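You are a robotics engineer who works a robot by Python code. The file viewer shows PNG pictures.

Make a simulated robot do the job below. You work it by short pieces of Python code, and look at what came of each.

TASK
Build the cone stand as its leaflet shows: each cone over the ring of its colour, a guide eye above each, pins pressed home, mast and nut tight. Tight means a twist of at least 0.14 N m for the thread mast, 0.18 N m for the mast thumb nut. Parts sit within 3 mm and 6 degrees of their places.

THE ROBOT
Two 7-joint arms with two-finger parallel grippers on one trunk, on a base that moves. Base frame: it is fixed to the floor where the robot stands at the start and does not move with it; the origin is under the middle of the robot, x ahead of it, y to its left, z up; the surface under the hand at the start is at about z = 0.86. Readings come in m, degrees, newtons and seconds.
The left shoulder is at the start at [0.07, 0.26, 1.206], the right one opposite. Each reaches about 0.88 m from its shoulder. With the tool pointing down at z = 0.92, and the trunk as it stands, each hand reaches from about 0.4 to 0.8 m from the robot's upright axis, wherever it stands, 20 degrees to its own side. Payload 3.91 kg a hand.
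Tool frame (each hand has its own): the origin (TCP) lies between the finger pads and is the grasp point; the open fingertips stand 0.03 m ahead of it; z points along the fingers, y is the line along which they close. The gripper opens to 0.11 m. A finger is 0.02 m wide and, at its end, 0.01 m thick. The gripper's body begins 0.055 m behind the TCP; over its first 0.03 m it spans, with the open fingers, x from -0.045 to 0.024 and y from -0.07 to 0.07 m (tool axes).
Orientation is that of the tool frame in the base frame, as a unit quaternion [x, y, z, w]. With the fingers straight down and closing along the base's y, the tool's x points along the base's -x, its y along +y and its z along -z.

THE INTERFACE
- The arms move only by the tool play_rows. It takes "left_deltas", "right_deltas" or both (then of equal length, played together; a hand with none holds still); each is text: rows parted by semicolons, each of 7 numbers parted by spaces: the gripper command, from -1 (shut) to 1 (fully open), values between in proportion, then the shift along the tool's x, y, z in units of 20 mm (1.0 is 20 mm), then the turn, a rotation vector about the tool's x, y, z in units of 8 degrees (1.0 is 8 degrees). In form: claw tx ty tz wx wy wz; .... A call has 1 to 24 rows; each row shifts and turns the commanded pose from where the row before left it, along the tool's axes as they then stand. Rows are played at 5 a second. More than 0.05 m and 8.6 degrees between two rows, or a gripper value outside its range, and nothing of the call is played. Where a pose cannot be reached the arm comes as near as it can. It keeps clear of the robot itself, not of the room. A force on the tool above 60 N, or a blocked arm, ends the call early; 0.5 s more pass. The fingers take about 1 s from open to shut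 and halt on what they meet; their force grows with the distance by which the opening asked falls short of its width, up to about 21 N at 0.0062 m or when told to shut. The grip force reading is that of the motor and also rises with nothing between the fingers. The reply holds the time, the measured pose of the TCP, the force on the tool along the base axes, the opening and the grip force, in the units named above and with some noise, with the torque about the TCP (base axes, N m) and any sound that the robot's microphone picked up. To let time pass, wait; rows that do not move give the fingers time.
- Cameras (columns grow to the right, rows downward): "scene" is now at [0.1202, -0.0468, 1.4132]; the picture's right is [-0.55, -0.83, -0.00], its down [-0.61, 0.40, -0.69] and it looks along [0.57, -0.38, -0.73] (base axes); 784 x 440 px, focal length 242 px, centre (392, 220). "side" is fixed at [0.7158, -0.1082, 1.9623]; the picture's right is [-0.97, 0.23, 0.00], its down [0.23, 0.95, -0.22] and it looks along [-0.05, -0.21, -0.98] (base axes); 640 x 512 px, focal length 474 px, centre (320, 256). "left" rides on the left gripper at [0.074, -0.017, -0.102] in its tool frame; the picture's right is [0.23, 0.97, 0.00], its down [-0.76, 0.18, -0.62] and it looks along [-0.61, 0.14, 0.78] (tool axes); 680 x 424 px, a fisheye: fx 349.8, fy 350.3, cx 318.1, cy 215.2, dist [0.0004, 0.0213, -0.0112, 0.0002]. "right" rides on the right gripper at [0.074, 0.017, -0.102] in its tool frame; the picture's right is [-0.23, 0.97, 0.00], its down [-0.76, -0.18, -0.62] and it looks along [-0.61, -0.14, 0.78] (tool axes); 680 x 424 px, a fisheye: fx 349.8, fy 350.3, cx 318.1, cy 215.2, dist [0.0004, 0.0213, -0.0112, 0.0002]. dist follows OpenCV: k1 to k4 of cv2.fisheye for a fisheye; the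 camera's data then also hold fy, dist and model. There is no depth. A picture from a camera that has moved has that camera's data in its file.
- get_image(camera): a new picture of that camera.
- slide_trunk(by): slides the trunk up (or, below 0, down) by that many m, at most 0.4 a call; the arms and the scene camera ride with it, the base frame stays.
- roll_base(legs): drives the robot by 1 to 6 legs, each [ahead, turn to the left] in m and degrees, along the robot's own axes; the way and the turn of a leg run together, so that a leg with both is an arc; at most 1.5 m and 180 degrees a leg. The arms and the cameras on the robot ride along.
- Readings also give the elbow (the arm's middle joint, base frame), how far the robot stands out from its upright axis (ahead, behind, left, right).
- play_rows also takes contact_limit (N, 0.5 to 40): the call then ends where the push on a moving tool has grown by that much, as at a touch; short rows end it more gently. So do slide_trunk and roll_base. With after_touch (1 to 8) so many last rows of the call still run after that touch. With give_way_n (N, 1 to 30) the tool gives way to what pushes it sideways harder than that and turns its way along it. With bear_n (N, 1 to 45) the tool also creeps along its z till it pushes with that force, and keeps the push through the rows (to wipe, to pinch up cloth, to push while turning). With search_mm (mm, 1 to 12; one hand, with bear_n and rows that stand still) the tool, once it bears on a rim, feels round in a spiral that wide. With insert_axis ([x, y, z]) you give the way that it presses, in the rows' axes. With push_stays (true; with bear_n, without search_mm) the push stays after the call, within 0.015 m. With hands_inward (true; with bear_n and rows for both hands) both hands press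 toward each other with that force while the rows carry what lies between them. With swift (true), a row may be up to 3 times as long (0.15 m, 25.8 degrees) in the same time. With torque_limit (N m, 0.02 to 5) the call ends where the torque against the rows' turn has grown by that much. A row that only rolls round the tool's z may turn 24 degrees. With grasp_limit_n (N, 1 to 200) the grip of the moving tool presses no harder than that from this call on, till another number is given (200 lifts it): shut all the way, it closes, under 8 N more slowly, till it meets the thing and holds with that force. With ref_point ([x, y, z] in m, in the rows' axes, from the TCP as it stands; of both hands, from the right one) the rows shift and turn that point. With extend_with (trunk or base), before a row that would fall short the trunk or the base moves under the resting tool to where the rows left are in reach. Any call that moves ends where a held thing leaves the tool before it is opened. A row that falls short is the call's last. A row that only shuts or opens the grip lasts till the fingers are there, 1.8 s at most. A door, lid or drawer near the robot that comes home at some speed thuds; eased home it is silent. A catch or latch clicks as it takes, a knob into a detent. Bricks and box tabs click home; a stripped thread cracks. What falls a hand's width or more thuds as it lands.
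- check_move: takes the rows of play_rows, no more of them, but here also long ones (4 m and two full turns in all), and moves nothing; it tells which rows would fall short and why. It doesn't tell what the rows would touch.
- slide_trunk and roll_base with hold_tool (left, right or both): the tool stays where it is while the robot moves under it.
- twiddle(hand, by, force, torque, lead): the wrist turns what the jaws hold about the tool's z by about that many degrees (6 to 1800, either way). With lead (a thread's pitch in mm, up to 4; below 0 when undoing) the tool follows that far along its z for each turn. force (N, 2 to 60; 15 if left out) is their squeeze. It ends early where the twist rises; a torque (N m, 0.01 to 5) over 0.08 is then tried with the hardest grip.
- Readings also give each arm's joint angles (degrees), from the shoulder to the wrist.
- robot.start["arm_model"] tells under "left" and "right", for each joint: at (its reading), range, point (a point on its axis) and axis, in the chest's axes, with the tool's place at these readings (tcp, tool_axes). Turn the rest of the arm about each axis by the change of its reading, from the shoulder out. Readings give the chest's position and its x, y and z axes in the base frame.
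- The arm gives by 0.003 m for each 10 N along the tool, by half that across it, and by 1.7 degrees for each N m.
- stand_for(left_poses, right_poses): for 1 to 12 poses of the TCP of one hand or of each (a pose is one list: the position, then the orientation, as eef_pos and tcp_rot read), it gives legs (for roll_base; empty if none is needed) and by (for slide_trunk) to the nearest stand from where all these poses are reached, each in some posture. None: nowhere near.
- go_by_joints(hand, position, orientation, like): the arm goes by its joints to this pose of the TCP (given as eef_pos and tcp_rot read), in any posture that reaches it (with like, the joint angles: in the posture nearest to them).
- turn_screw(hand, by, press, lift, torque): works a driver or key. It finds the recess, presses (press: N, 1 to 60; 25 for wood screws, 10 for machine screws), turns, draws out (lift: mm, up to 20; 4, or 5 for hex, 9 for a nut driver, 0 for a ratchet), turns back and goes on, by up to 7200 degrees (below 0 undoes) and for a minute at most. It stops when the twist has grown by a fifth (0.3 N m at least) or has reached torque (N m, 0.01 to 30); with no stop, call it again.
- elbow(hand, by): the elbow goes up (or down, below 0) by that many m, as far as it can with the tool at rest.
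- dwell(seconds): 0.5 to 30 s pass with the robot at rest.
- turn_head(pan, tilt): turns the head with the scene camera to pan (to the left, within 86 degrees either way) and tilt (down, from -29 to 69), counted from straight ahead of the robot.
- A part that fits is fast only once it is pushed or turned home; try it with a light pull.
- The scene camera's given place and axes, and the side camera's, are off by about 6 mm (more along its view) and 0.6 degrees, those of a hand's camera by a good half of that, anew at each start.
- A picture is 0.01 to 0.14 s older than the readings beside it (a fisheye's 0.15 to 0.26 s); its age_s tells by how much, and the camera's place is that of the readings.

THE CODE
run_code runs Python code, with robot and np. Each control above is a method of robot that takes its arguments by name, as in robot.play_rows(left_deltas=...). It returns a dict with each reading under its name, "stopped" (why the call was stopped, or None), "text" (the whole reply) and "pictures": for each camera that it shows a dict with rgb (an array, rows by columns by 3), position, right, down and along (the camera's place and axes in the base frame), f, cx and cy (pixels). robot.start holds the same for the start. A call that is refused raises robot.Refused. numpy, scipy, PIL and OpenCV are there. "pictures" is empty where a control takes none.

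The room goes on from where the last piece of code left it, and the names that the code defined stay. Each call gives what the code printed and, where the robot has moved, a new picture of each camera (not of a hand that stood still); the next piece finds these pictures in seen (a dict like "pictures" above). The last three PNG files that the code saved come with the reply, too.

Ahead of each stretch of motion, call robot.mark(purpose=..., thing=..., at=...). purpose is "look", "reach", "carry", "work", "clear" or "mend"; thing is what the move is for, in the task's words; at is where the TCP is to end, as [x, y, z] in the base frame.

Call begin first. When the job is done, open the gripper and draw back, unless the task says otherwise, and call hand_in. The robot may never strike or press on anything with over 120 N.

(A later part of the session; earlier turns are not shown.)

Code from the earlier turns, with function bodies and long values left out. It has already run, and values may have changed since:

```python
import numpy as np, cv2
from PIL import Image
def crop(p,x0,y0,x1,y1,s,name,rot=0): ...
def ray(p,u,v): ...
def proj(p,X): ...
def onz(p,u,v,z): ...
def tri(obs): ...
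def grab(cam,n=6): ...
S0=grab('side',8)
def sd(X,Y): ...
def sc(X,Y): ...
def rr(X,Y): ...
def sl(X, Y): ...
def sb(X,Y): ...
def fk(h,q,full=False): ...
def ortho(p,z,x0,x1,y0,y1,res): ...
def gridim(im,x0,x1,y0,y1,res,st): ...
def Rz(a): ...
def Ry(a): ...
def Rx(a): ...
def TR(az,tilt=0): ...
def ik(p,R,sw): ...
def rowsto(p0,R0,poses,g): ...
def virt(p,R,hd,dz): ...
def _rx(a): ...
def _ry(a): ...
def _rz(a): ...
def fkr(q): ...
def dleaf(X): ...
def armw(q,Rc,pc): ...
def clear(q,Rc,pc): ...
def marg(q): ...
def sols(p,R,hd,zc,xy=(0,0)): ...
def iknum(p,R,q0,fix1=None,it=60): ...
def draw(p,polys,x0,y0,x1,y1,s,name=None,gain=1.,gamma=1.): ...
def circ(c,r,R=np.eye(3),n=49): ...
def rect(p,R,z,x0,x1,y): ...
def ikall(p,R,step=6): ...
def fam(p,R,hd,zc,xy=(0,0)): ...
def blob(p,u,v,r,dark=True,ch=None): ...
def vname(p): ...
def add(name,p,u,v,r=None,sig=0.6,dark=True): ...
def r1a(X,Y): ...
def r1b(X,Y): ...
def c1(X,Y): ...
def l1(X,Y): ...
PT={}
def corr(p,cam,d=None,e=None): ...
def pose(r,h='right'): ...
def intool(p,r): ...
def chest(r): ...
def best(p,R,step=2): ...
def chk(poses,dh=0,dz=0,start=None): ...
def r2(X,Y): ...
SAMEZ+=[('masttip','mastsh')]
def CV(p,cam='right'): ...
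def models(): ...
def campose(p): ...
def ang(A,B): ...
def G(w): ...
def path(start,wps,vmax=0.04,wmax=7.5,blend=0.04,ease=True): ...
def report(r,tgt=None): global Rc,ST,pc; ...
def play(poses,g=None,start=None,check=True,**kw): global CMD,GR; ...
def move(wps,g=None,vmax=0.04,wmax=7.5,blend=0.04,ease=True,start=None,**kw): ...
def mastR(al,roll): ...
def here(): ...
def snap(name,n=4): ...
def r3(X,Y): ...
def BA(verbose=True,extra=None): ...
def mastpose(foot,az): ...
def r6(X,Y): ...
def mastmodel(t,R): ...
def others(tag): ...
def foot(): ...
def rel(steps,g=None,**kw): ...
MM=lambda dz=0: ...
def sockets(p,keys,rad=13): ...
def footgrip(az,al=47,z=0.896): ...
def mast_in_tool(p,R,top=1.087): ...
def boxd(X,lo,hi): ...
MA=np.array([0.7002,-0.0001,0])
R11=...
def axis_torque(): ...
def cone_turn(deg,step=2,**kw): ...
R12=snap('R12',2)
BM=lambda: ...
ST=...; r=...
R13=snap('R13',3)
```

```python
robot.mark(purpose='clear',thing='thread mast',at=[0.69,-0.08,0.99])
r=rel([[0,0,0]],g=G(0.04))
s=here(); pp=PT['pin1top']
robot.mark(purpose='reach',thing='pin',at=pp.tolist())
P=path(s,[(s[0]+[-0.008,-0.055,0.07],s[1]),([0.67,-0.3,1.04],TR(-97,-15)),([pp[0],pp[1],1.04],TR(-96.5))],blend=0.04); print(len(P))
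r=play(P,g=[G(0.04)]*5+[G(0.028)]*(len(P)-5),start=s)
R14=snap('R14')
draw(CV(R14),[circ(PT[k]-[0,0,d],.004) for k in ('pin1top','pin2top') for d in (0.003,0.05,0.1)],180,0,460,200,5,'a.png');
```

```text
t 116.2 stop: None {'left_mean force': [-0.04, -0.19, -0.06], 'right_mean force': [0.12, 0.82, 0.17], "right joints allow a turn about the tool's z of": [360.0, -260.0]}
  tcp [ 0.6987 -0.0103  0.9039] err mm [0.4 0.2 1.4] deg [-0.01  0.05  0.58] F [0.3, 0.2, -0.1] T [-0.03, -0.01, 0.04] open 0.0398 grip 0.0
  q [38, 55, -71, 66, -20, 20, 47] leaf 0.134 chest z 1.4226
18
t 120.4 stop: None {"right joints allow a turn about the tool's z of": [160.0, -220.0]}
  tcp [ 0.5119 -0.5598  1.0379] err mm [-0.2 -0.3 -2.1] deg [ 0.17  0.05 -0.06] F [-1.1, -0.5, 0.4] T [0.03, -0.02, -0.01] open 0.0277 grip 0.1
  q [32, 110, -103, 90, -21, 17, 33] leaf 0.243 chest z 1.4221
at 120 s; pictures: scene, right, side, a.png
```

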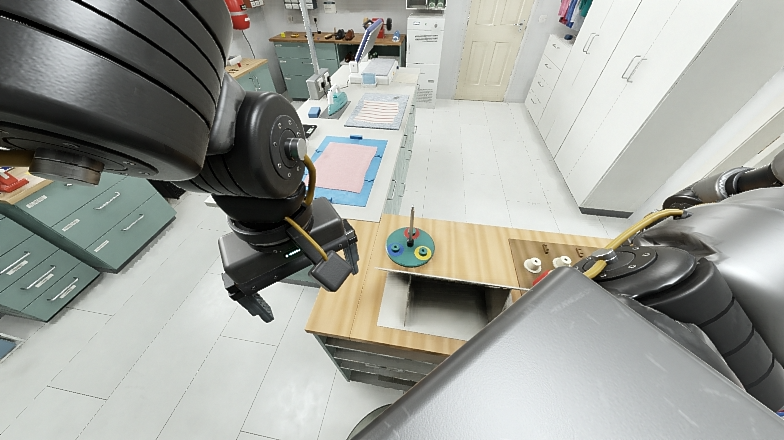

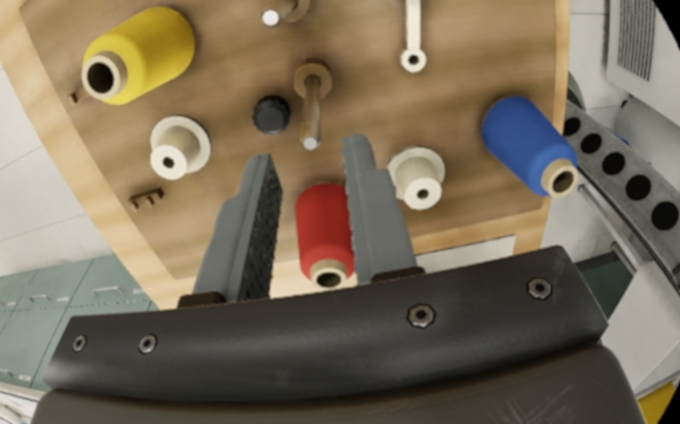

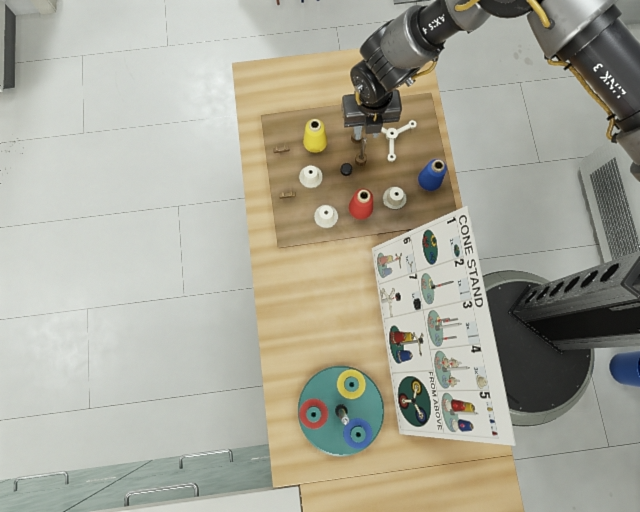

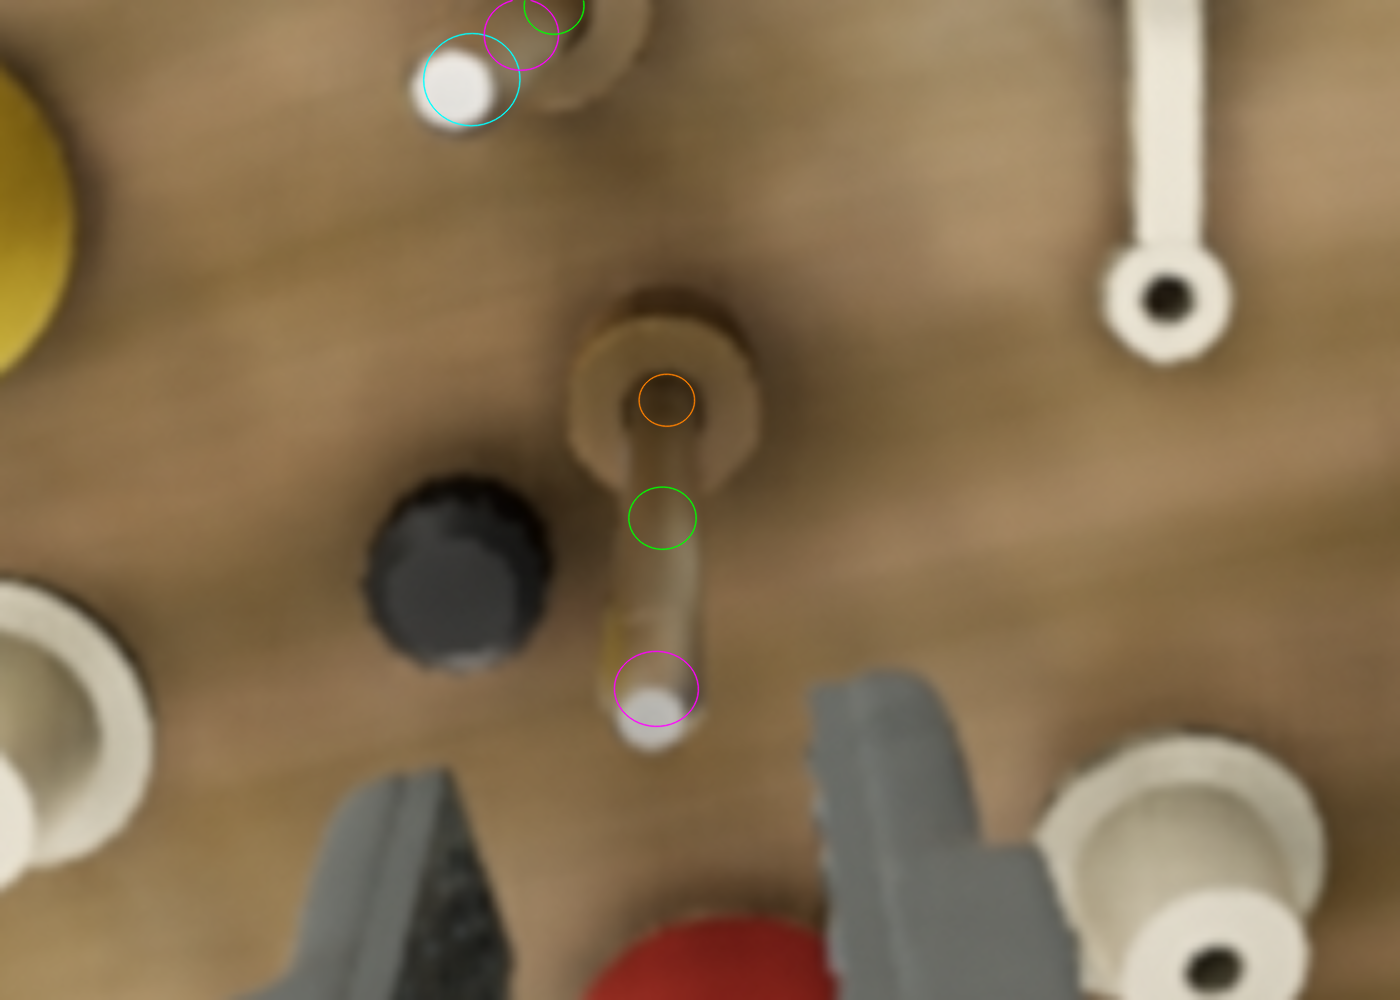

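```python
def auto(p,k,rad,dark=True): add(k,p,*proj(CV(p),PT[k]),rad,dark=dark)
def r14(X,Y): return (R14,180+X/5,Y/5)
for k,rad in [('holdA',11),('holdB',11),('eye1',9),('yel_top',18.5)]: auto(R14,k,rad)
add('pin1top',*r14(650,719),sig=0.4); add('pin2top',*r14(454,87),sig=0.4); add('nut',*r14(449,593),sig=0.8)
add('red_top',R14,329,278.5,sig=1.5); add('blue_top',R14,563.5,182.5,sig=1.5)
add('cup1',*r14(664,408),sig=0.6); add('cup1',*rr(541,733),sig=0.8); add('cup1',*sd(555,392),sig=0.7); add('cup1',*r3(1431,217),sig=1.2); add('cup1',*sc(583,378),sig=0.7)
add('cup2',*rr(357,752),sig=0.8); add('cup2',*sd(535,280),sig=0.7); add('cup2',*sc(668,343),sig=0.7)
SAMEZ+=[('cup1','cup2')]
BA()
PT['pin3top']=onz(CV(S0),*sd(531,57)[1:],PT['pin1top'][2]); print(PT['pin3top'],2*PT['pin2top']-PT['pin1top'],onz(CV(S0),*sd(515,171)[1:],PT['cup1'][2]))
```

```text
screws [-0.2  0.   0.1 -0.1  0.1  0.1 -0.1 -0.1] fingers [ 0.2 -0.5 -0.2 -1.1 -0.4  0.6 -0.  -0.3  0.3  1.3 -0.1  0.4] [ 0.0233 -0.0653  0.0252  0.046   0.0094  0.0283  0.0007]
cost 25.077045190004934
side [-3.  -0.8  3.1] [ 0.14 -0.17 -0.13] +- [3.1 2.9 1.6] [0.15 0.16 0.08]
scene [-0.7  1.7  5.9] [-0.23 -0.06  0.26] +- [2.4 2.2 1.9] [0.15 0.17 0.15]
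right [ 3.1 -1.7  6.2] [ 0.09 -0.04  0.05] +- [0.3 0.6 0.7] [0.11 0.09 0.06]
right cam offset in tool [-3.2  2.4  5.9]
blue_top [ 0.3617 -0.4699  0.9632] [0.6 0.5 0.8]
cup1 [ 0.5119 -0.5592  0.8895] [0.6 0.6 1.1]
cup2 [ 0.5066 -0.6176  0.8895] [1.2 1.2 1.1]
eye1 [ 0.4362 -0.549   0.8761] [0.5 0.5 0.9]
eye2 [ 0.3628 -0.6223  0.8761] [0.7 0.7 0.9]
holdA [ 0.4565 -0.4452  0.9025] [0.5 0.5 0.8]
holdB [ 0.6409 -0.5451  0.9024] [0.4 0.6 0.8]
holdC [ 0.6283 -0.4384  0.9025] [0.6 0.7 0.8]
hub [ 0.4205 -0.6065  0.8824] [0.7 0.8 1.4]
leafTR [0.4367 0.0952 1.1254] [1.4 1.6 2.3]
mastneck [ 0.6951 -0.6422  0.8881] [0.9 2.1 2.1]
mastsh [ 0.709  -0.4868  0.8881] [0.6 0.6 2.1]
masttip [ 0.7107 -0.4645  0.8881] [0.8 0.8 2.1]
matc1 [ 0.2901 -0.7003  0.8657] [1.8 2.4 2.1]
matc2 [ 0.7562 -0.3922  0.8657] [1.1 0.9 2.1]
nut [ 0.5537 -0.5419  0.8846] [0.6 0.6 1.1]
pin1top [ 0.5127 -0.5585  0.9866] [0.5 0.7 1.1]
pin2top [ 0.5071 -0.619   0.9866] [0.5 0.5 1.1]
red_top [ 0.5428 -0.4391  0.9632] [0.6 0.7 0.9]
sB [0.6763 0.055  0.8896] [0.7 0.8 1.1]
sR [ 0.7597 -0.0066  0.8897] [0.6 0.8 1.1]
sY [ 0.6647 -0.048   0.8897] [0.6 0.7 1.1]
stud [0.7002 0.0001 0.8873] [0.6 0.7 1.6]
yel_top [ 0.6097 -0.6308  0.9632] [0.6 0.6 0.9]
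[ 0.5018 -0.6777  0.9866] [ 0.5015 -0.6794  0.9866] [ 0.5034 -0.6753  0.8895]
at 120 s; pictures: none, as the robot has not moved
```

```python
MA=np.array([0.7002,0.0001,0])
def gripper_vs_mast(p,R,w=0.03):
    X=mast_in_tool(p,R,1.085)
    d=[boxd(X,[-.045,-.07,-.125],[.024,.07,-.055]),boxd(X,[.05,-.005,-.13],[.098,.04,-.078]),boxd(X,[-.011,w/2,-.06],[.011,w/2+.018,.03]),boxd(X,[-.011,-w/2-.018,-.06],[.011,-w/2,.03])]
    m=X[:,2]<-0.11
    if m.any(): d.append((np.hypot(X[m,0],X[m,1])-np.where(X[m,2]<-0.135,0.046,0.037)).min())
    return min(d)-0.006
def pathinfo(P,w=0.03,below=0.03):
    dl=min(dleaf(np.array([p+R@c for c in ([0,0,below],[0,0,0],[.098,.02,-.1],[-.045,0,-.06],[.02,.07,-.055],[.02,-.07,-.055],[-.02,.07,-.055],[-.02,-.07,-.055])])).min() for p,R in P)
    dm=min(gripper_vs_mast(p,R,w) for p,R in P); print('rows',len(P),'leaflet %.3f mast %.3f'%(dl,dm)); return dl,dm
pg=np.array([0.5124,-0.5588,0.982])
robot.mark(purpose='reach',thing='pin',at=pg.tolist())
r=move([(pg,TR(-96.5))],vmax=0.025)
r=rel([[0,0,0]],g=-1); tgrip=here()[0]; R15=snap('R15',2)
s=here(); sk=PT['sB']
P=path(s,[(s[0]+[0,0,0.068],s[1]),([0.64,-0.46,1.05],TR(-96.5)),([0.59,-0.06,1.06],TR(-96.5)),([0.6,0.06,1.06],TR(-96.5)),([sk[0],sk[1],1.05],TR(-96.5))],blend=0.03); pathinfo(P,0.01,0.115)
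print(chk(P[:24]))
P=path(s,[(s[0]+[0,0,0.068],s[1]),([0.64,-0.46,1.05],TR(-96.5)),([0.635,0.03,1.06],TR(-96.5)),([sk[0],sk[1],1.045],TR(-96.5))],blend=0.03); pathinfo(P,0.01,0.115)
print(chk(P[:24]))
```

```text
t 121.7 stop: None {"right joints allow a turn about the tool's z of": [180.0, -220.0]}
  tcp [ 0.5099 -0.5598  0.9849] err mm [-2.5 -1.   2.9] deg [ 0.14  0.14 -0.03] F [0.1, 0.1, -0.5] T [0.02, -0.02, 0.0] open 0.0277 grip 0.0
  q [33, 102, -110, 85, -14, 16, 35] leaf 0.235 chest z 1.4221
t 122.2 stop: None {'left_mean force': [0.08, 0.06, -0.27], 'right_mean force': [0.01, -0.09, -0.09], "right joints allow a turn about the tool's z of": [180.0, -220.0]}
  tcp [ 0.5105 -0.5604  0.9848] err mm [ 0.6 -0.6 -0.1] deg [-0.59 -0.2  -0.04] F [2.3, 0.0, 0.6] T [-0.04, -0.06, -0.02] open 0.0089 grip 21.0
  q [33, 102, -110, 85, -14, 15, 35] leaf 0.235 chest z 1.4221
rows 23 leaflet 0.060 mast 0.028
every row is in reach
rows 21 leaflet 0.096 mast 0.021
every row is in reach
at 122 s; pictures: scene, right, side
```

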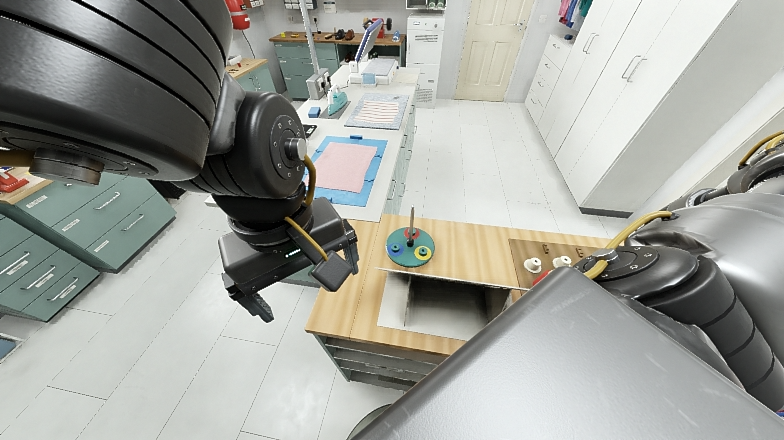

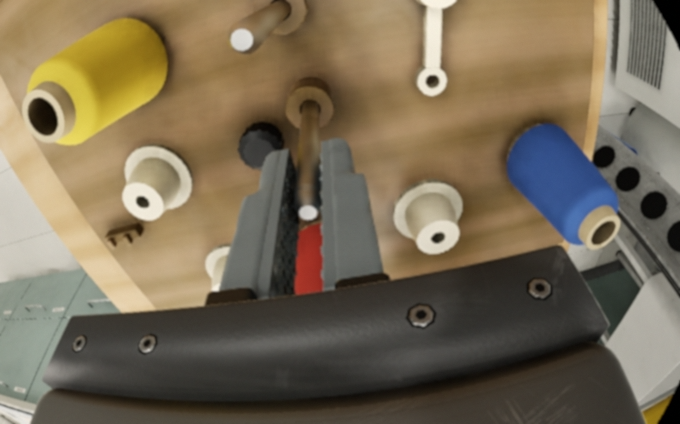

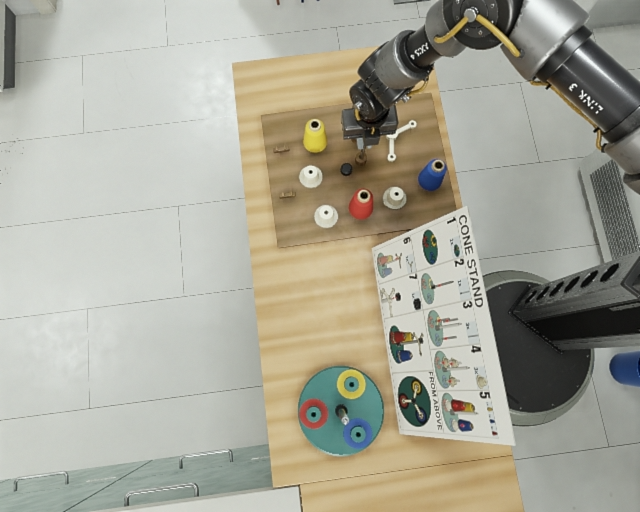

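```python
P=path(s,[(s[0]+[0.001,0,0.068],s[1]),([0.64,-0.46,1.052],TR(-96.5)),([0.625,0.03,1.06],TR(-96.5)),([sk[0],sk[1],1.052],TR(-96.5)),([sk[0],sk[1],1.034],TR(-96.5))],blend=0.03); pathinfo(P,0.01,0.12)
robot.mark(purpose='carry',thing='pin',at=[sk[0],sk[1],0.99])
r=play(P,start=s)
R16=snap('R16')
def pinmodel(t,R,L=0.117,x=0,y=0): return [circ(t+R@[x,y,z],r_,R) for z,r_ in [(-0.002,.003),(.04,.0048),(.08,.0048),(L-.003,.0048)]]
draw(CV(R16),pinmodel(*R16['tcp'])+[circ(PT[k],r_) for k in ('sB','sR','sY') for r_ in (.005,.016)],200,0,420,230,5,'a.png');
```

```text
rows 22 leaflet 0.084 mast 0.022
t 127.5 stop: None {"right joints allow a turn about the tool's z of": [90.0, -270.0]}
  tcp [0.6768 0.058  1.036 ] err mm [0.5 3.  2. ] deg [ 0.49 -0.08 -0.08] F [0.4, -0.2, 0.2] T [0.01, 0.0, -0.02] open 0.0091 grip 21.6
  q [84, 38, -105, 76, -70, 0, 82] leaf 0.168 chest z 1.421
at 128 s; pictures: scene, right, side, a.png
```

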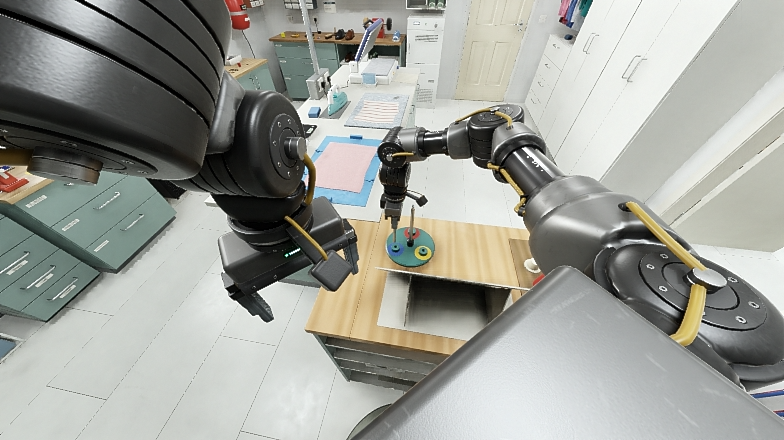

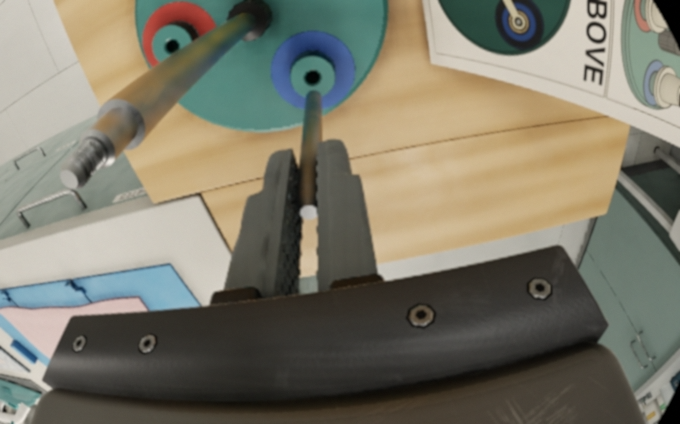

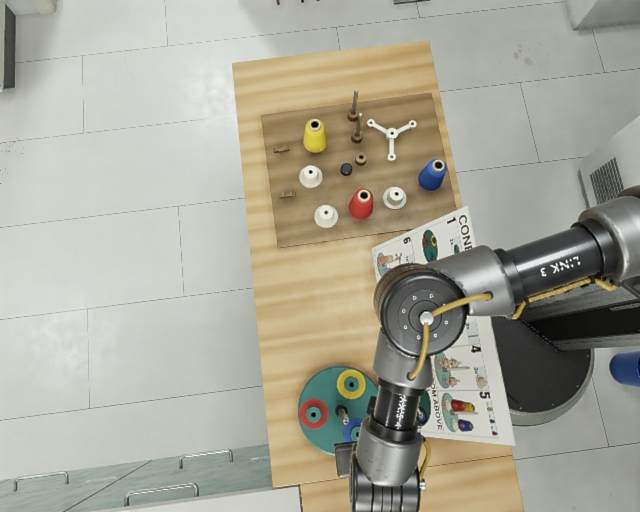

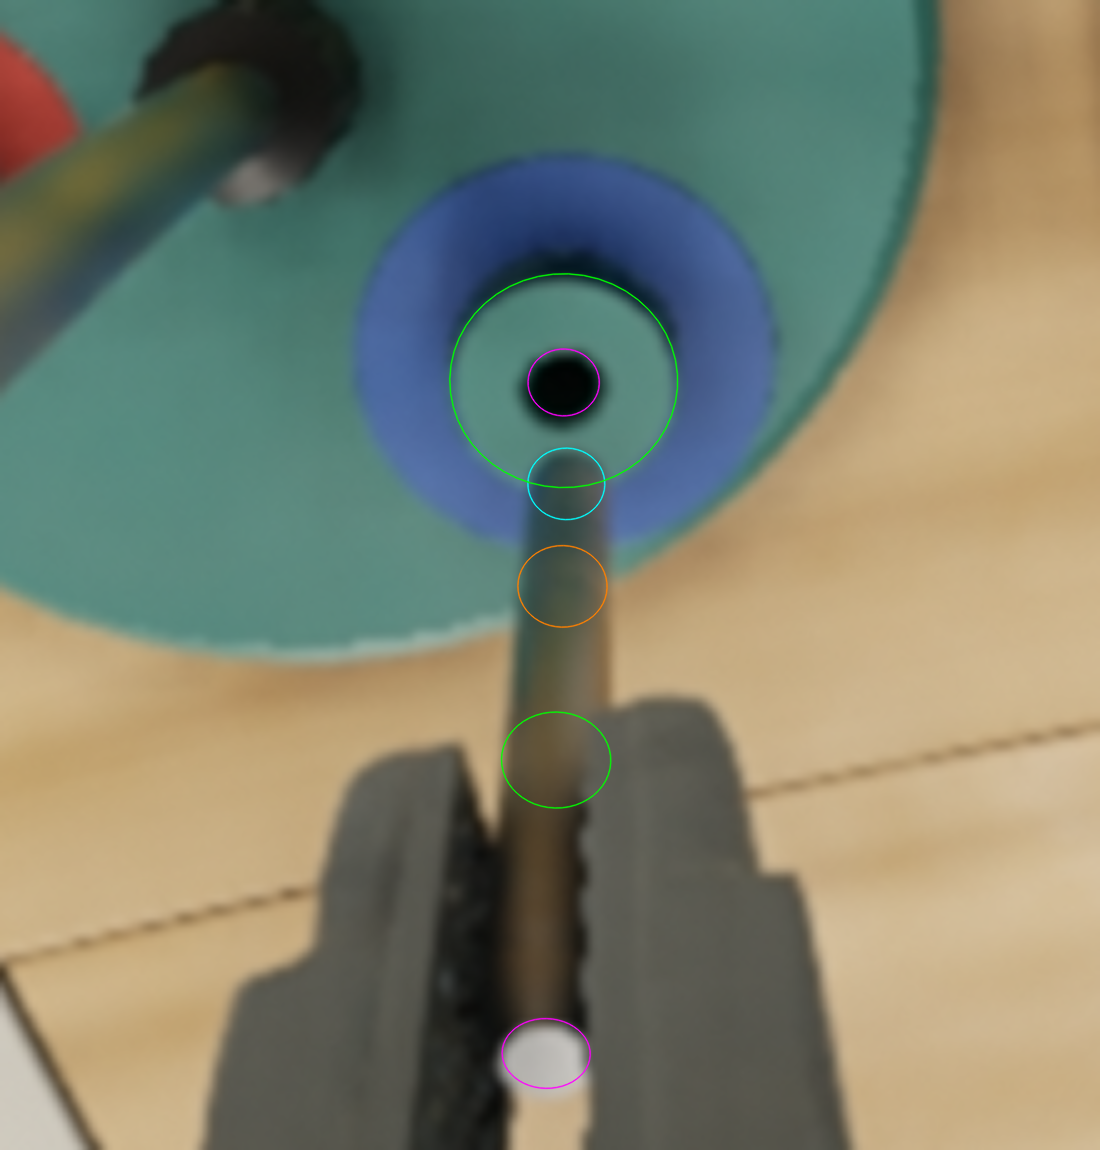

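```python
o=sockets(R16,['sB']); sk=(o['sB']+PT['sB'])/2
aim=sk-TR(-96.5)@[-0.0005,0,0]
r=move([([aim[0],aim[1],1.014],TR(-96.5)),([aim[0],aim[1],0.982],TR(-96.5))],vmax=0.004,blend=0.002,contact_limit=5,ease=False)
R17=snap('R17',2)
PV=lambda p,name='a.png':draw(CV(p),pinmodel(*p['tcp'])+[circ(PT[k],r_) for k in ('sB','sR','sY') for r_ in (.005,.016)],220,30,400,240,5,name)
PV(R17);
```

```text
sB [0.6767 0.0559 0.8896] [0.5 0.9 0. ]
t 129.9 stop: stopped in row 9 (right hand): the force on the tool changed by as much as was asked; the commanded pose now lies on the row's line, as far along as the tool got {"right joints allow a turn about the tool's z of": [100.0, -270.0], 'stopped in row 9 (right hand)': "the force on the tool changed by as much as was asked; the commanded pose now lies on the row's line, as far along as the tool got"}
  tcp [0.6782 0.0564 1.0072] err mm [ 1.8  1.5 25.2] deg [ 0.11  0.18 -0.13] F [-0.8, -0.4, 0.6] T [0.0, 0.07, 0.0] open 0.0092 grip 21.1
  q [81, 37, -106, 72, -68, 0, 80] leaf 0.156 chest z 1.421
at 130 s; pictures: scene, right, side, a.png
```

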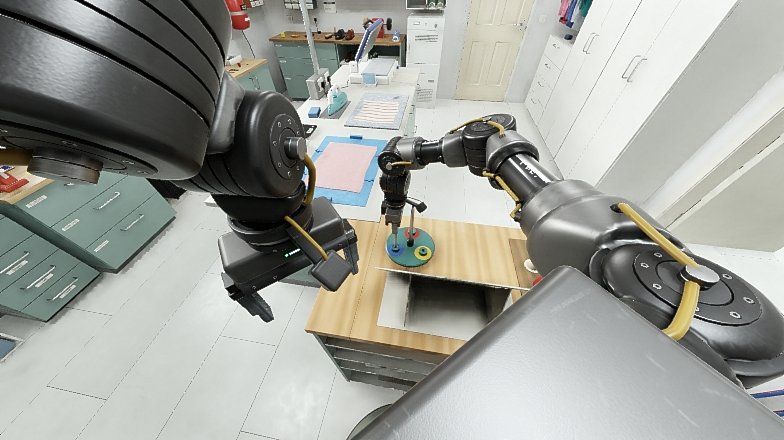

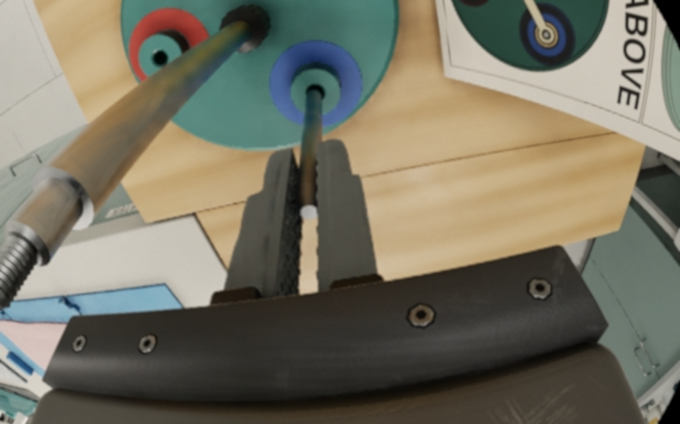

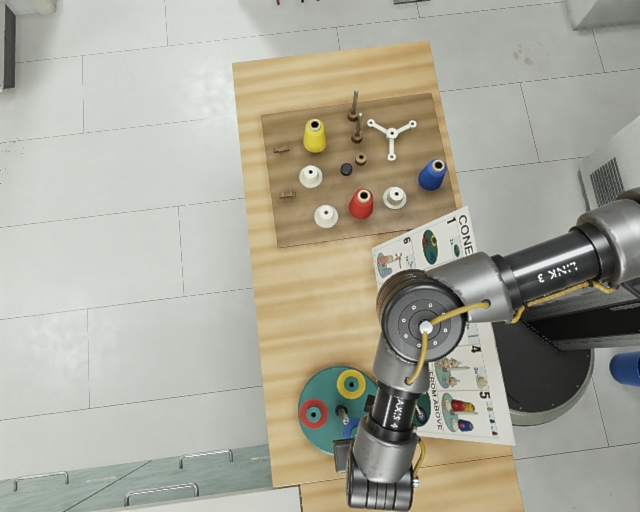

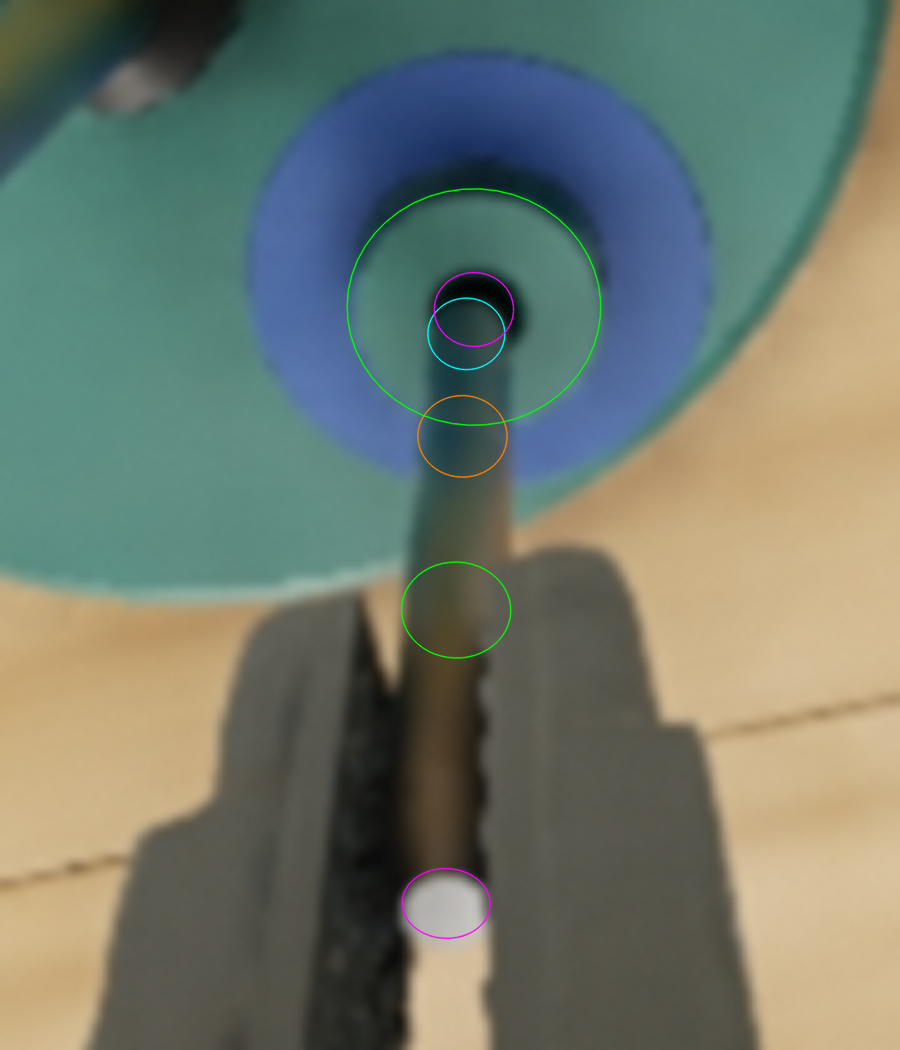

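```python
r=rel([[-0.0016,-0.0019,0.0003],[0,0,-0.001]]+[[0,0,-0.0025]]*10,contact_limit=5)
R17=snap('R17',2);PV(R17);
```

```text
t 132.5 stop: stopped in row 11 (right hand): the force on the tool changed by as much as was asked; the commanded pose now lies on the row's line, as far along as the tool got {"right joints allow a turn about the tool's z of": [100.0, -270.0], 'heard': 'snap', 'stopped in row 11 (right hand)': "the force on the tool changed by as much as was asked; the commanded pose now lies on the row's line, as far along as the tool got"}
  tcp [0.6756 0.054  0.9911] err mm [-1.  -0.5  9.7] deg [-0.45 -0.19  0.08] F [0.8, 1.9, -0.3] T [-0.02, 0.06, 0.03] open 0.0092 grip 21.1
  q [79, 36, -106, 71, -67, -1, 79] leaf 0.147 chest z 1.421
at 133 s; pictures: scene, right, side, a.png
```

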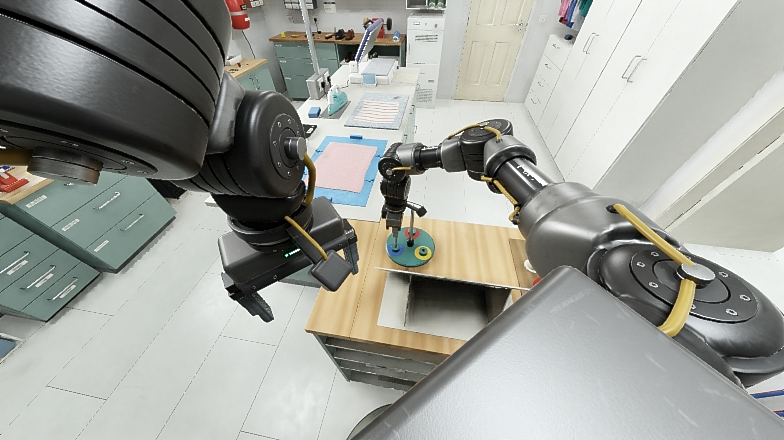

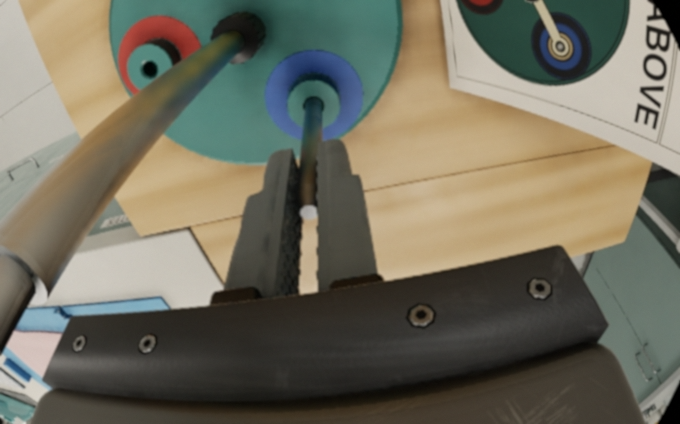

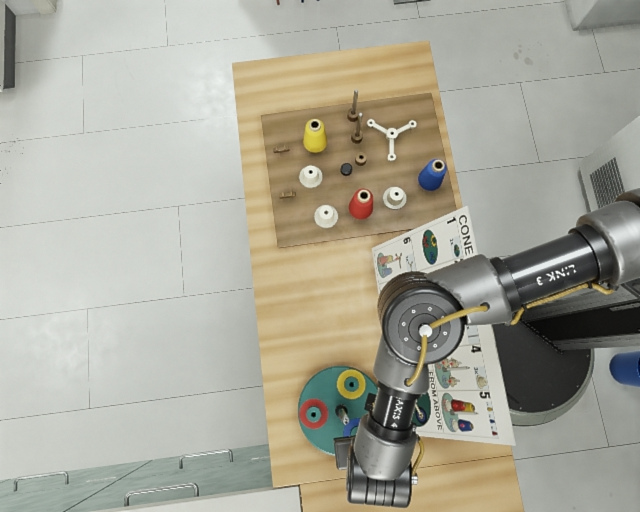

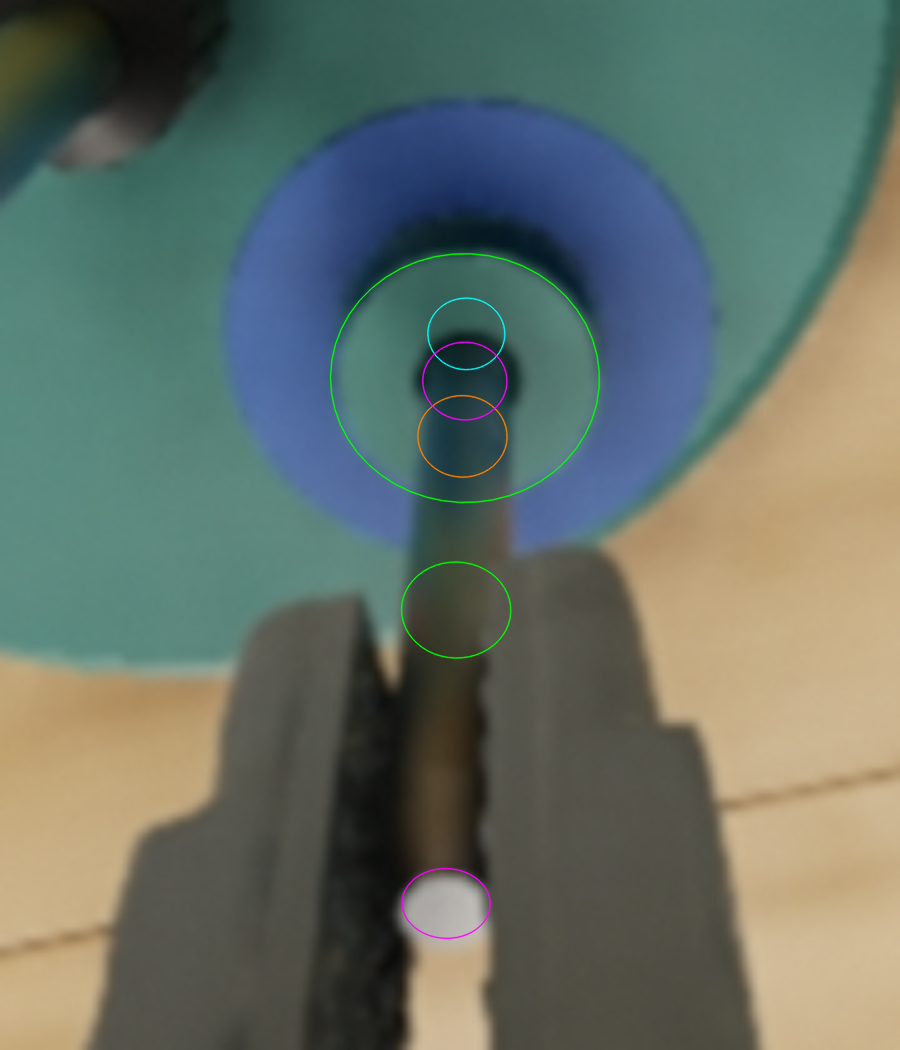

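```python
robot.mark(purpose='work',thing='pin',at=here()[0].tolist())
r=rel([[0,0.0002,-0.002]]*3+[[0,0,0]]*2)
r=rel([[0,0,0.0025]]*3+[[0,0,0]]*2)
R17=snap('R17',2);PV(R17);
```

```text
t 133.6 stop: None {'left_mean force': [-0.38, -0.23, 0.14], 'right_mean force': [1.9, 0.64, 11.42], "right joints allow a turn about the tool's z of": [100.0, -270.0]}
  tcp [0.6756 0.0541 0.9909] err mm [-0.1 -0.5  5.7] deg [-0.09 -0.15 -0.18] F [1.9, 0.9, 11.9] T [-0.12, 0.1, -0.05] open 0.0092 grip 21.3
  q [79, 36, -106, 71, -67, -1, 79] leaf 0.147 chest z 1.4215
t 134.7 stop: None {'left_mean force': [-0.22, -0.19, 0.17], 'right_mean force': [1.22, 2.24, -3.43], "right joints allow a turn about the tool's z of": [100.0, -270.0]}
  tcp [0.676  0.0539 0.991 ] err mm [ 0.4 -0.2 -7.4] deg [ 0.17 -0.01  0.12] F [2.1, 3.3, -4.8] T [0.04, 0.02, 0.01] open 0.0092 grip 21.6
  q [79, 37, -106, 72, -67, -2, 79] leaf 0.147 chest z 1.4205
at 135 s; pictures: scene, side, a.png
```

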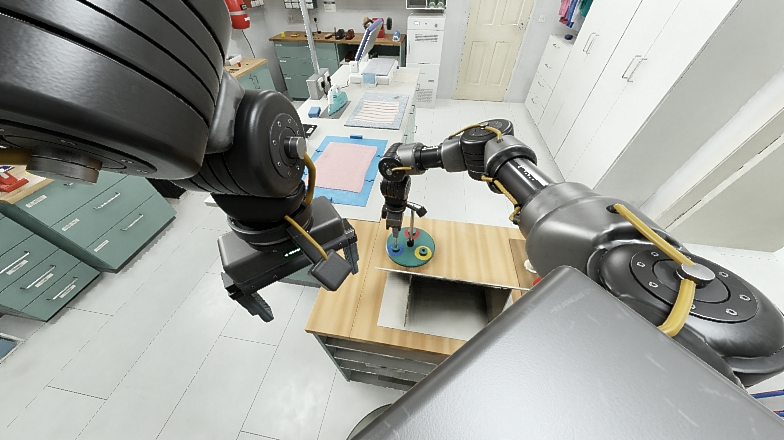

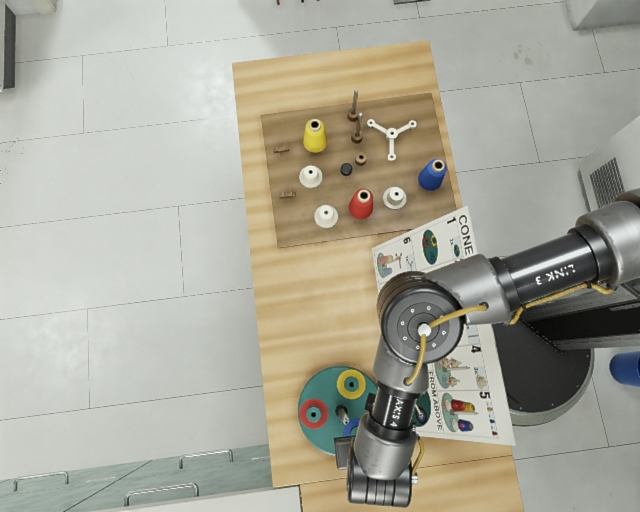

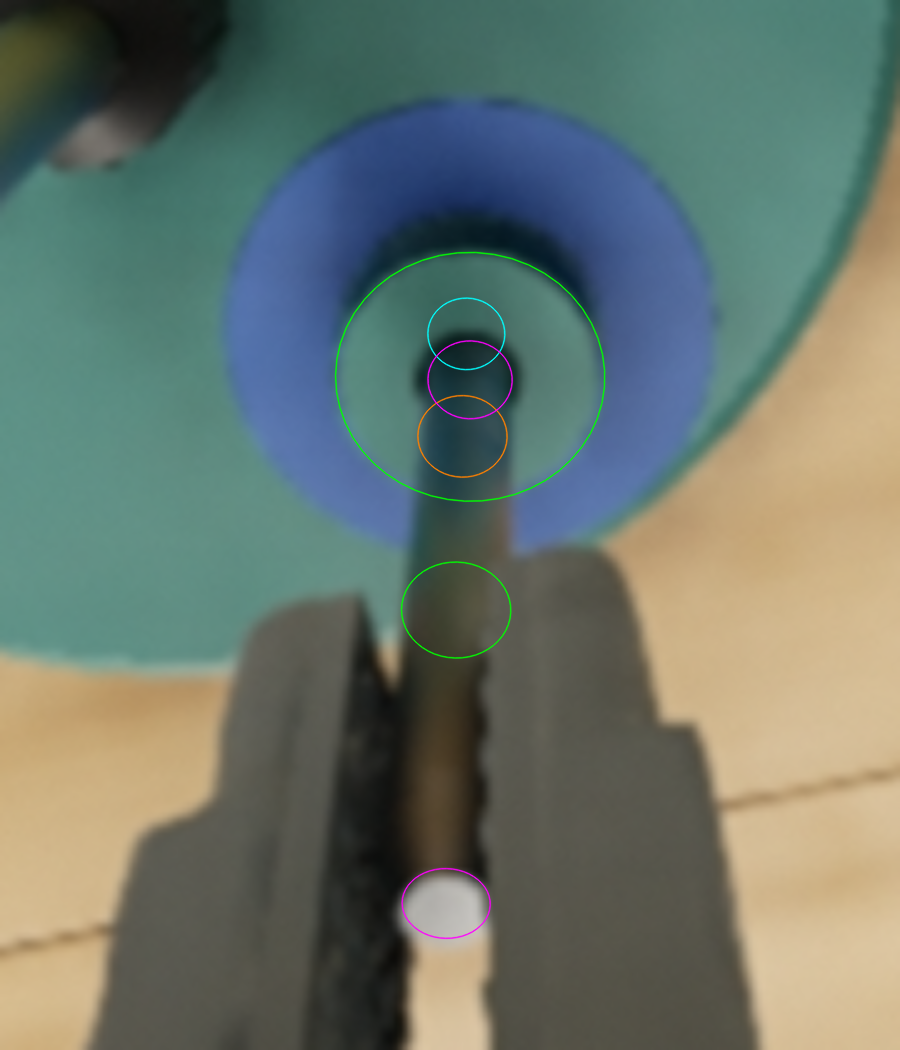

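```python
robot.mark(purpose='clear',thing='pin',at=[0.64,0.03,1.05])
r=rel([[0,0,-0.001]],g=G(0.028))
s=here(); pg=np.array([0.5069,-0.6186,0.983])
P=path(s,[(s[0]+[0,0,0.062],s[1]),([0.625,0.0,1.055],TR(-90)),([0.6,-0.35,1.04],TR(-25)),(pg+[0,0,0.055],TR(23.5)),(pg+[0,0,0.018],TR(23.5))],blend=0.02,vmax=0.044,wmax=8); dl,dm=pathinfo(P)
assert dl>0.05 and dm>0.008
robot.mark(purpose='reach',thing='pin',at=pg.tolist())
r=play(P,start=s)
R18=snap('R18',2)
draw(CV(R18),[circ(PT[k]-[0,0,d],r_) for k in ('pin2top','pin3top') for d,r_ in ((0,.003),(0.05,.0048),(0.097,.0048),(0.097,.0135))],120,40,520,240,4,'a.png');
```

```text
t 136.3 stop: None {"right joints allow a turn about the tool's z of": [100.0, -270.0]}
  tcp [0.6743 0.0521 0.9915] err mm [-1.7 -1.8  1.5] deg [-0.09  0.04  0.03] F [-0.3, 0.9, 0.4] T [-0.01, 0.04, -0.01] open 0.028 grip 0.0
  q [79, 37, -106, 72, -67, -2, 79] leaf 0.147 chest z 1.4215
rows 20 leaflet 0.101 mast 0.019
t 140.7 stop: None {"right joints allow a turn about the tool's z of": [310.0, -80.0]}
  tcp [ 0.5096 -0.6192  1.0006] err mm [ 2.7 -0.6 -0.4] deg [0.37 0.18 0.46] F [-0.3, -0.9, 0.2] T [-0.03, -0.01, 0.03] open 0.028 grip 0.0
  q [80, 109, -131, 70, -42, 19, -110] leaf 0.296 chest z 1.4201
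at 141 s; pictures: scene, right, side, a.png
```

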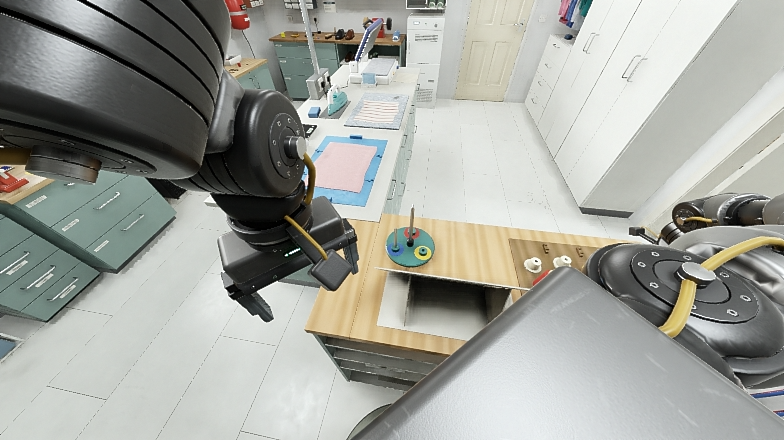

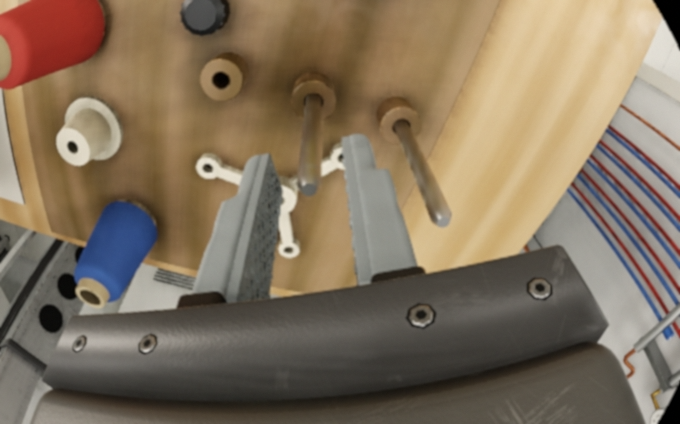

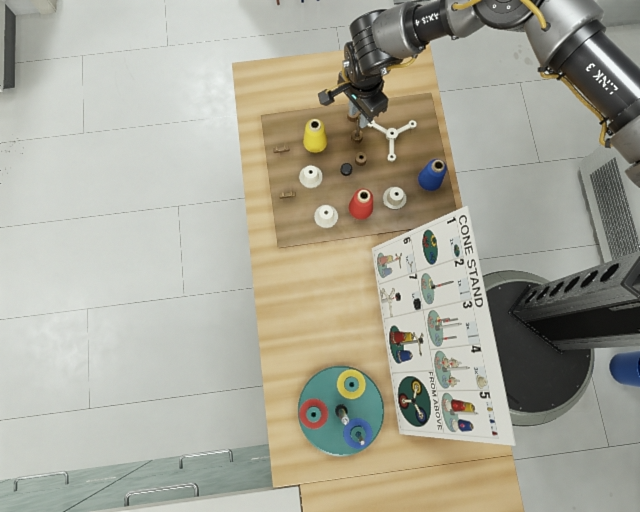

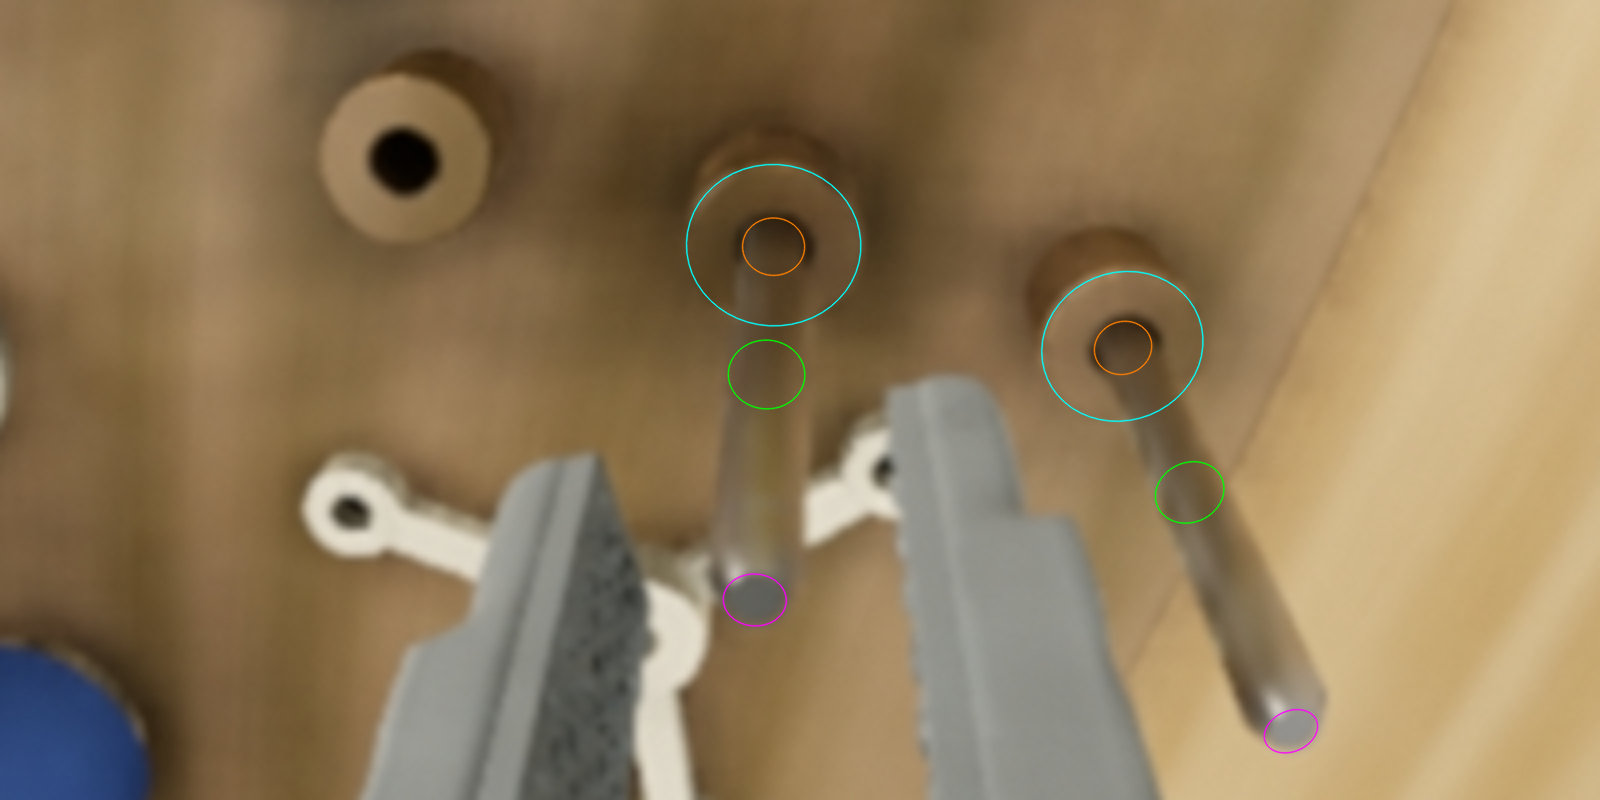

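```python
r=move([([0.5071,-0.619,0.984],TR(23.5))],vmax=0.012)
r=rel([[0,0,0]],g=-1); zg=here()[0][2]
s=here(); sk=PT['sY']; RR=TR(23.5)
P=path(s,[(s[0]+[0,0,0.068],RR),([0.645,-0.45,1.05],RR),([sk[0],sk[1],1.05],RR),([sk[0],sk[1],zg+0.038],RR)],blend=0.03); dl,dm=pathinfo(P,0.01,0.12)
assert dl>0.05 and dm>0.008 and 0.007<r['right_opening']<0.011
robot.mark(purpose='carry',thing='pin',at=[sk[0],sk[1],0.99])
r=play(P,start=s)
R19=snap('R19',3); PV(R19);
```

```text
t 141.6 stop: None {"right joints allow a turn about the tool's z of": [310.0, -80.0]}
  tcp [ 0.507  -0.6181  0.985 ] err mm [-0.1  0.9  1. ] deg [-0.15  0.12 -0.06] F [0.0, -1.5, -0.3] T [-0.02, 0.01, 0.01] open 0.028 grip 0.0
  q [83, 108, -137, 69, -38, 19, -107] leaf 0.293 chest z 1.4206
t 142.3 stop: None {'left_mean force': [0.09, -0.03, 0.2], 'right_mean force': [-0.2, 0.29, 0.0], "right joints allow a turn about the tool's z of": [310.0, -80.0]}
  tcp [ 0.5069 -0.6185  0.9843] err mm [-0.1 -0.4 -0.7] deg [ 0.03 -0.04 -0.51] F [-0.1, 0.1, 0.5] T [-0.01, 0.0, 0.01] open 0.0089 grip 21.2
  q [83, 108, -137, 69, -38, 19, -107] leaf 0.293 chest z 1.4206
rows 20 leaflet 0.106 mast 0.022
t 146.8 stop: None {"right joints allow a turn about the tool's z of": [220.0, -140.0]}
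  tcp [ 0.663  -0.0453  1.021 ] err mm [-1.6  2.7 -1.3] deg [-0.25 -0.09  0.49] F [-0.1, 0.1, -0.2] T [0.02, -0.01, -0.01] open 0.0089 grip 20.6
  q [80, 53, -101, 89, -71, -6, -42] leaf 0.158 chest z 1.4209
at 147 s; pictures: scene, right, side, a.png
```

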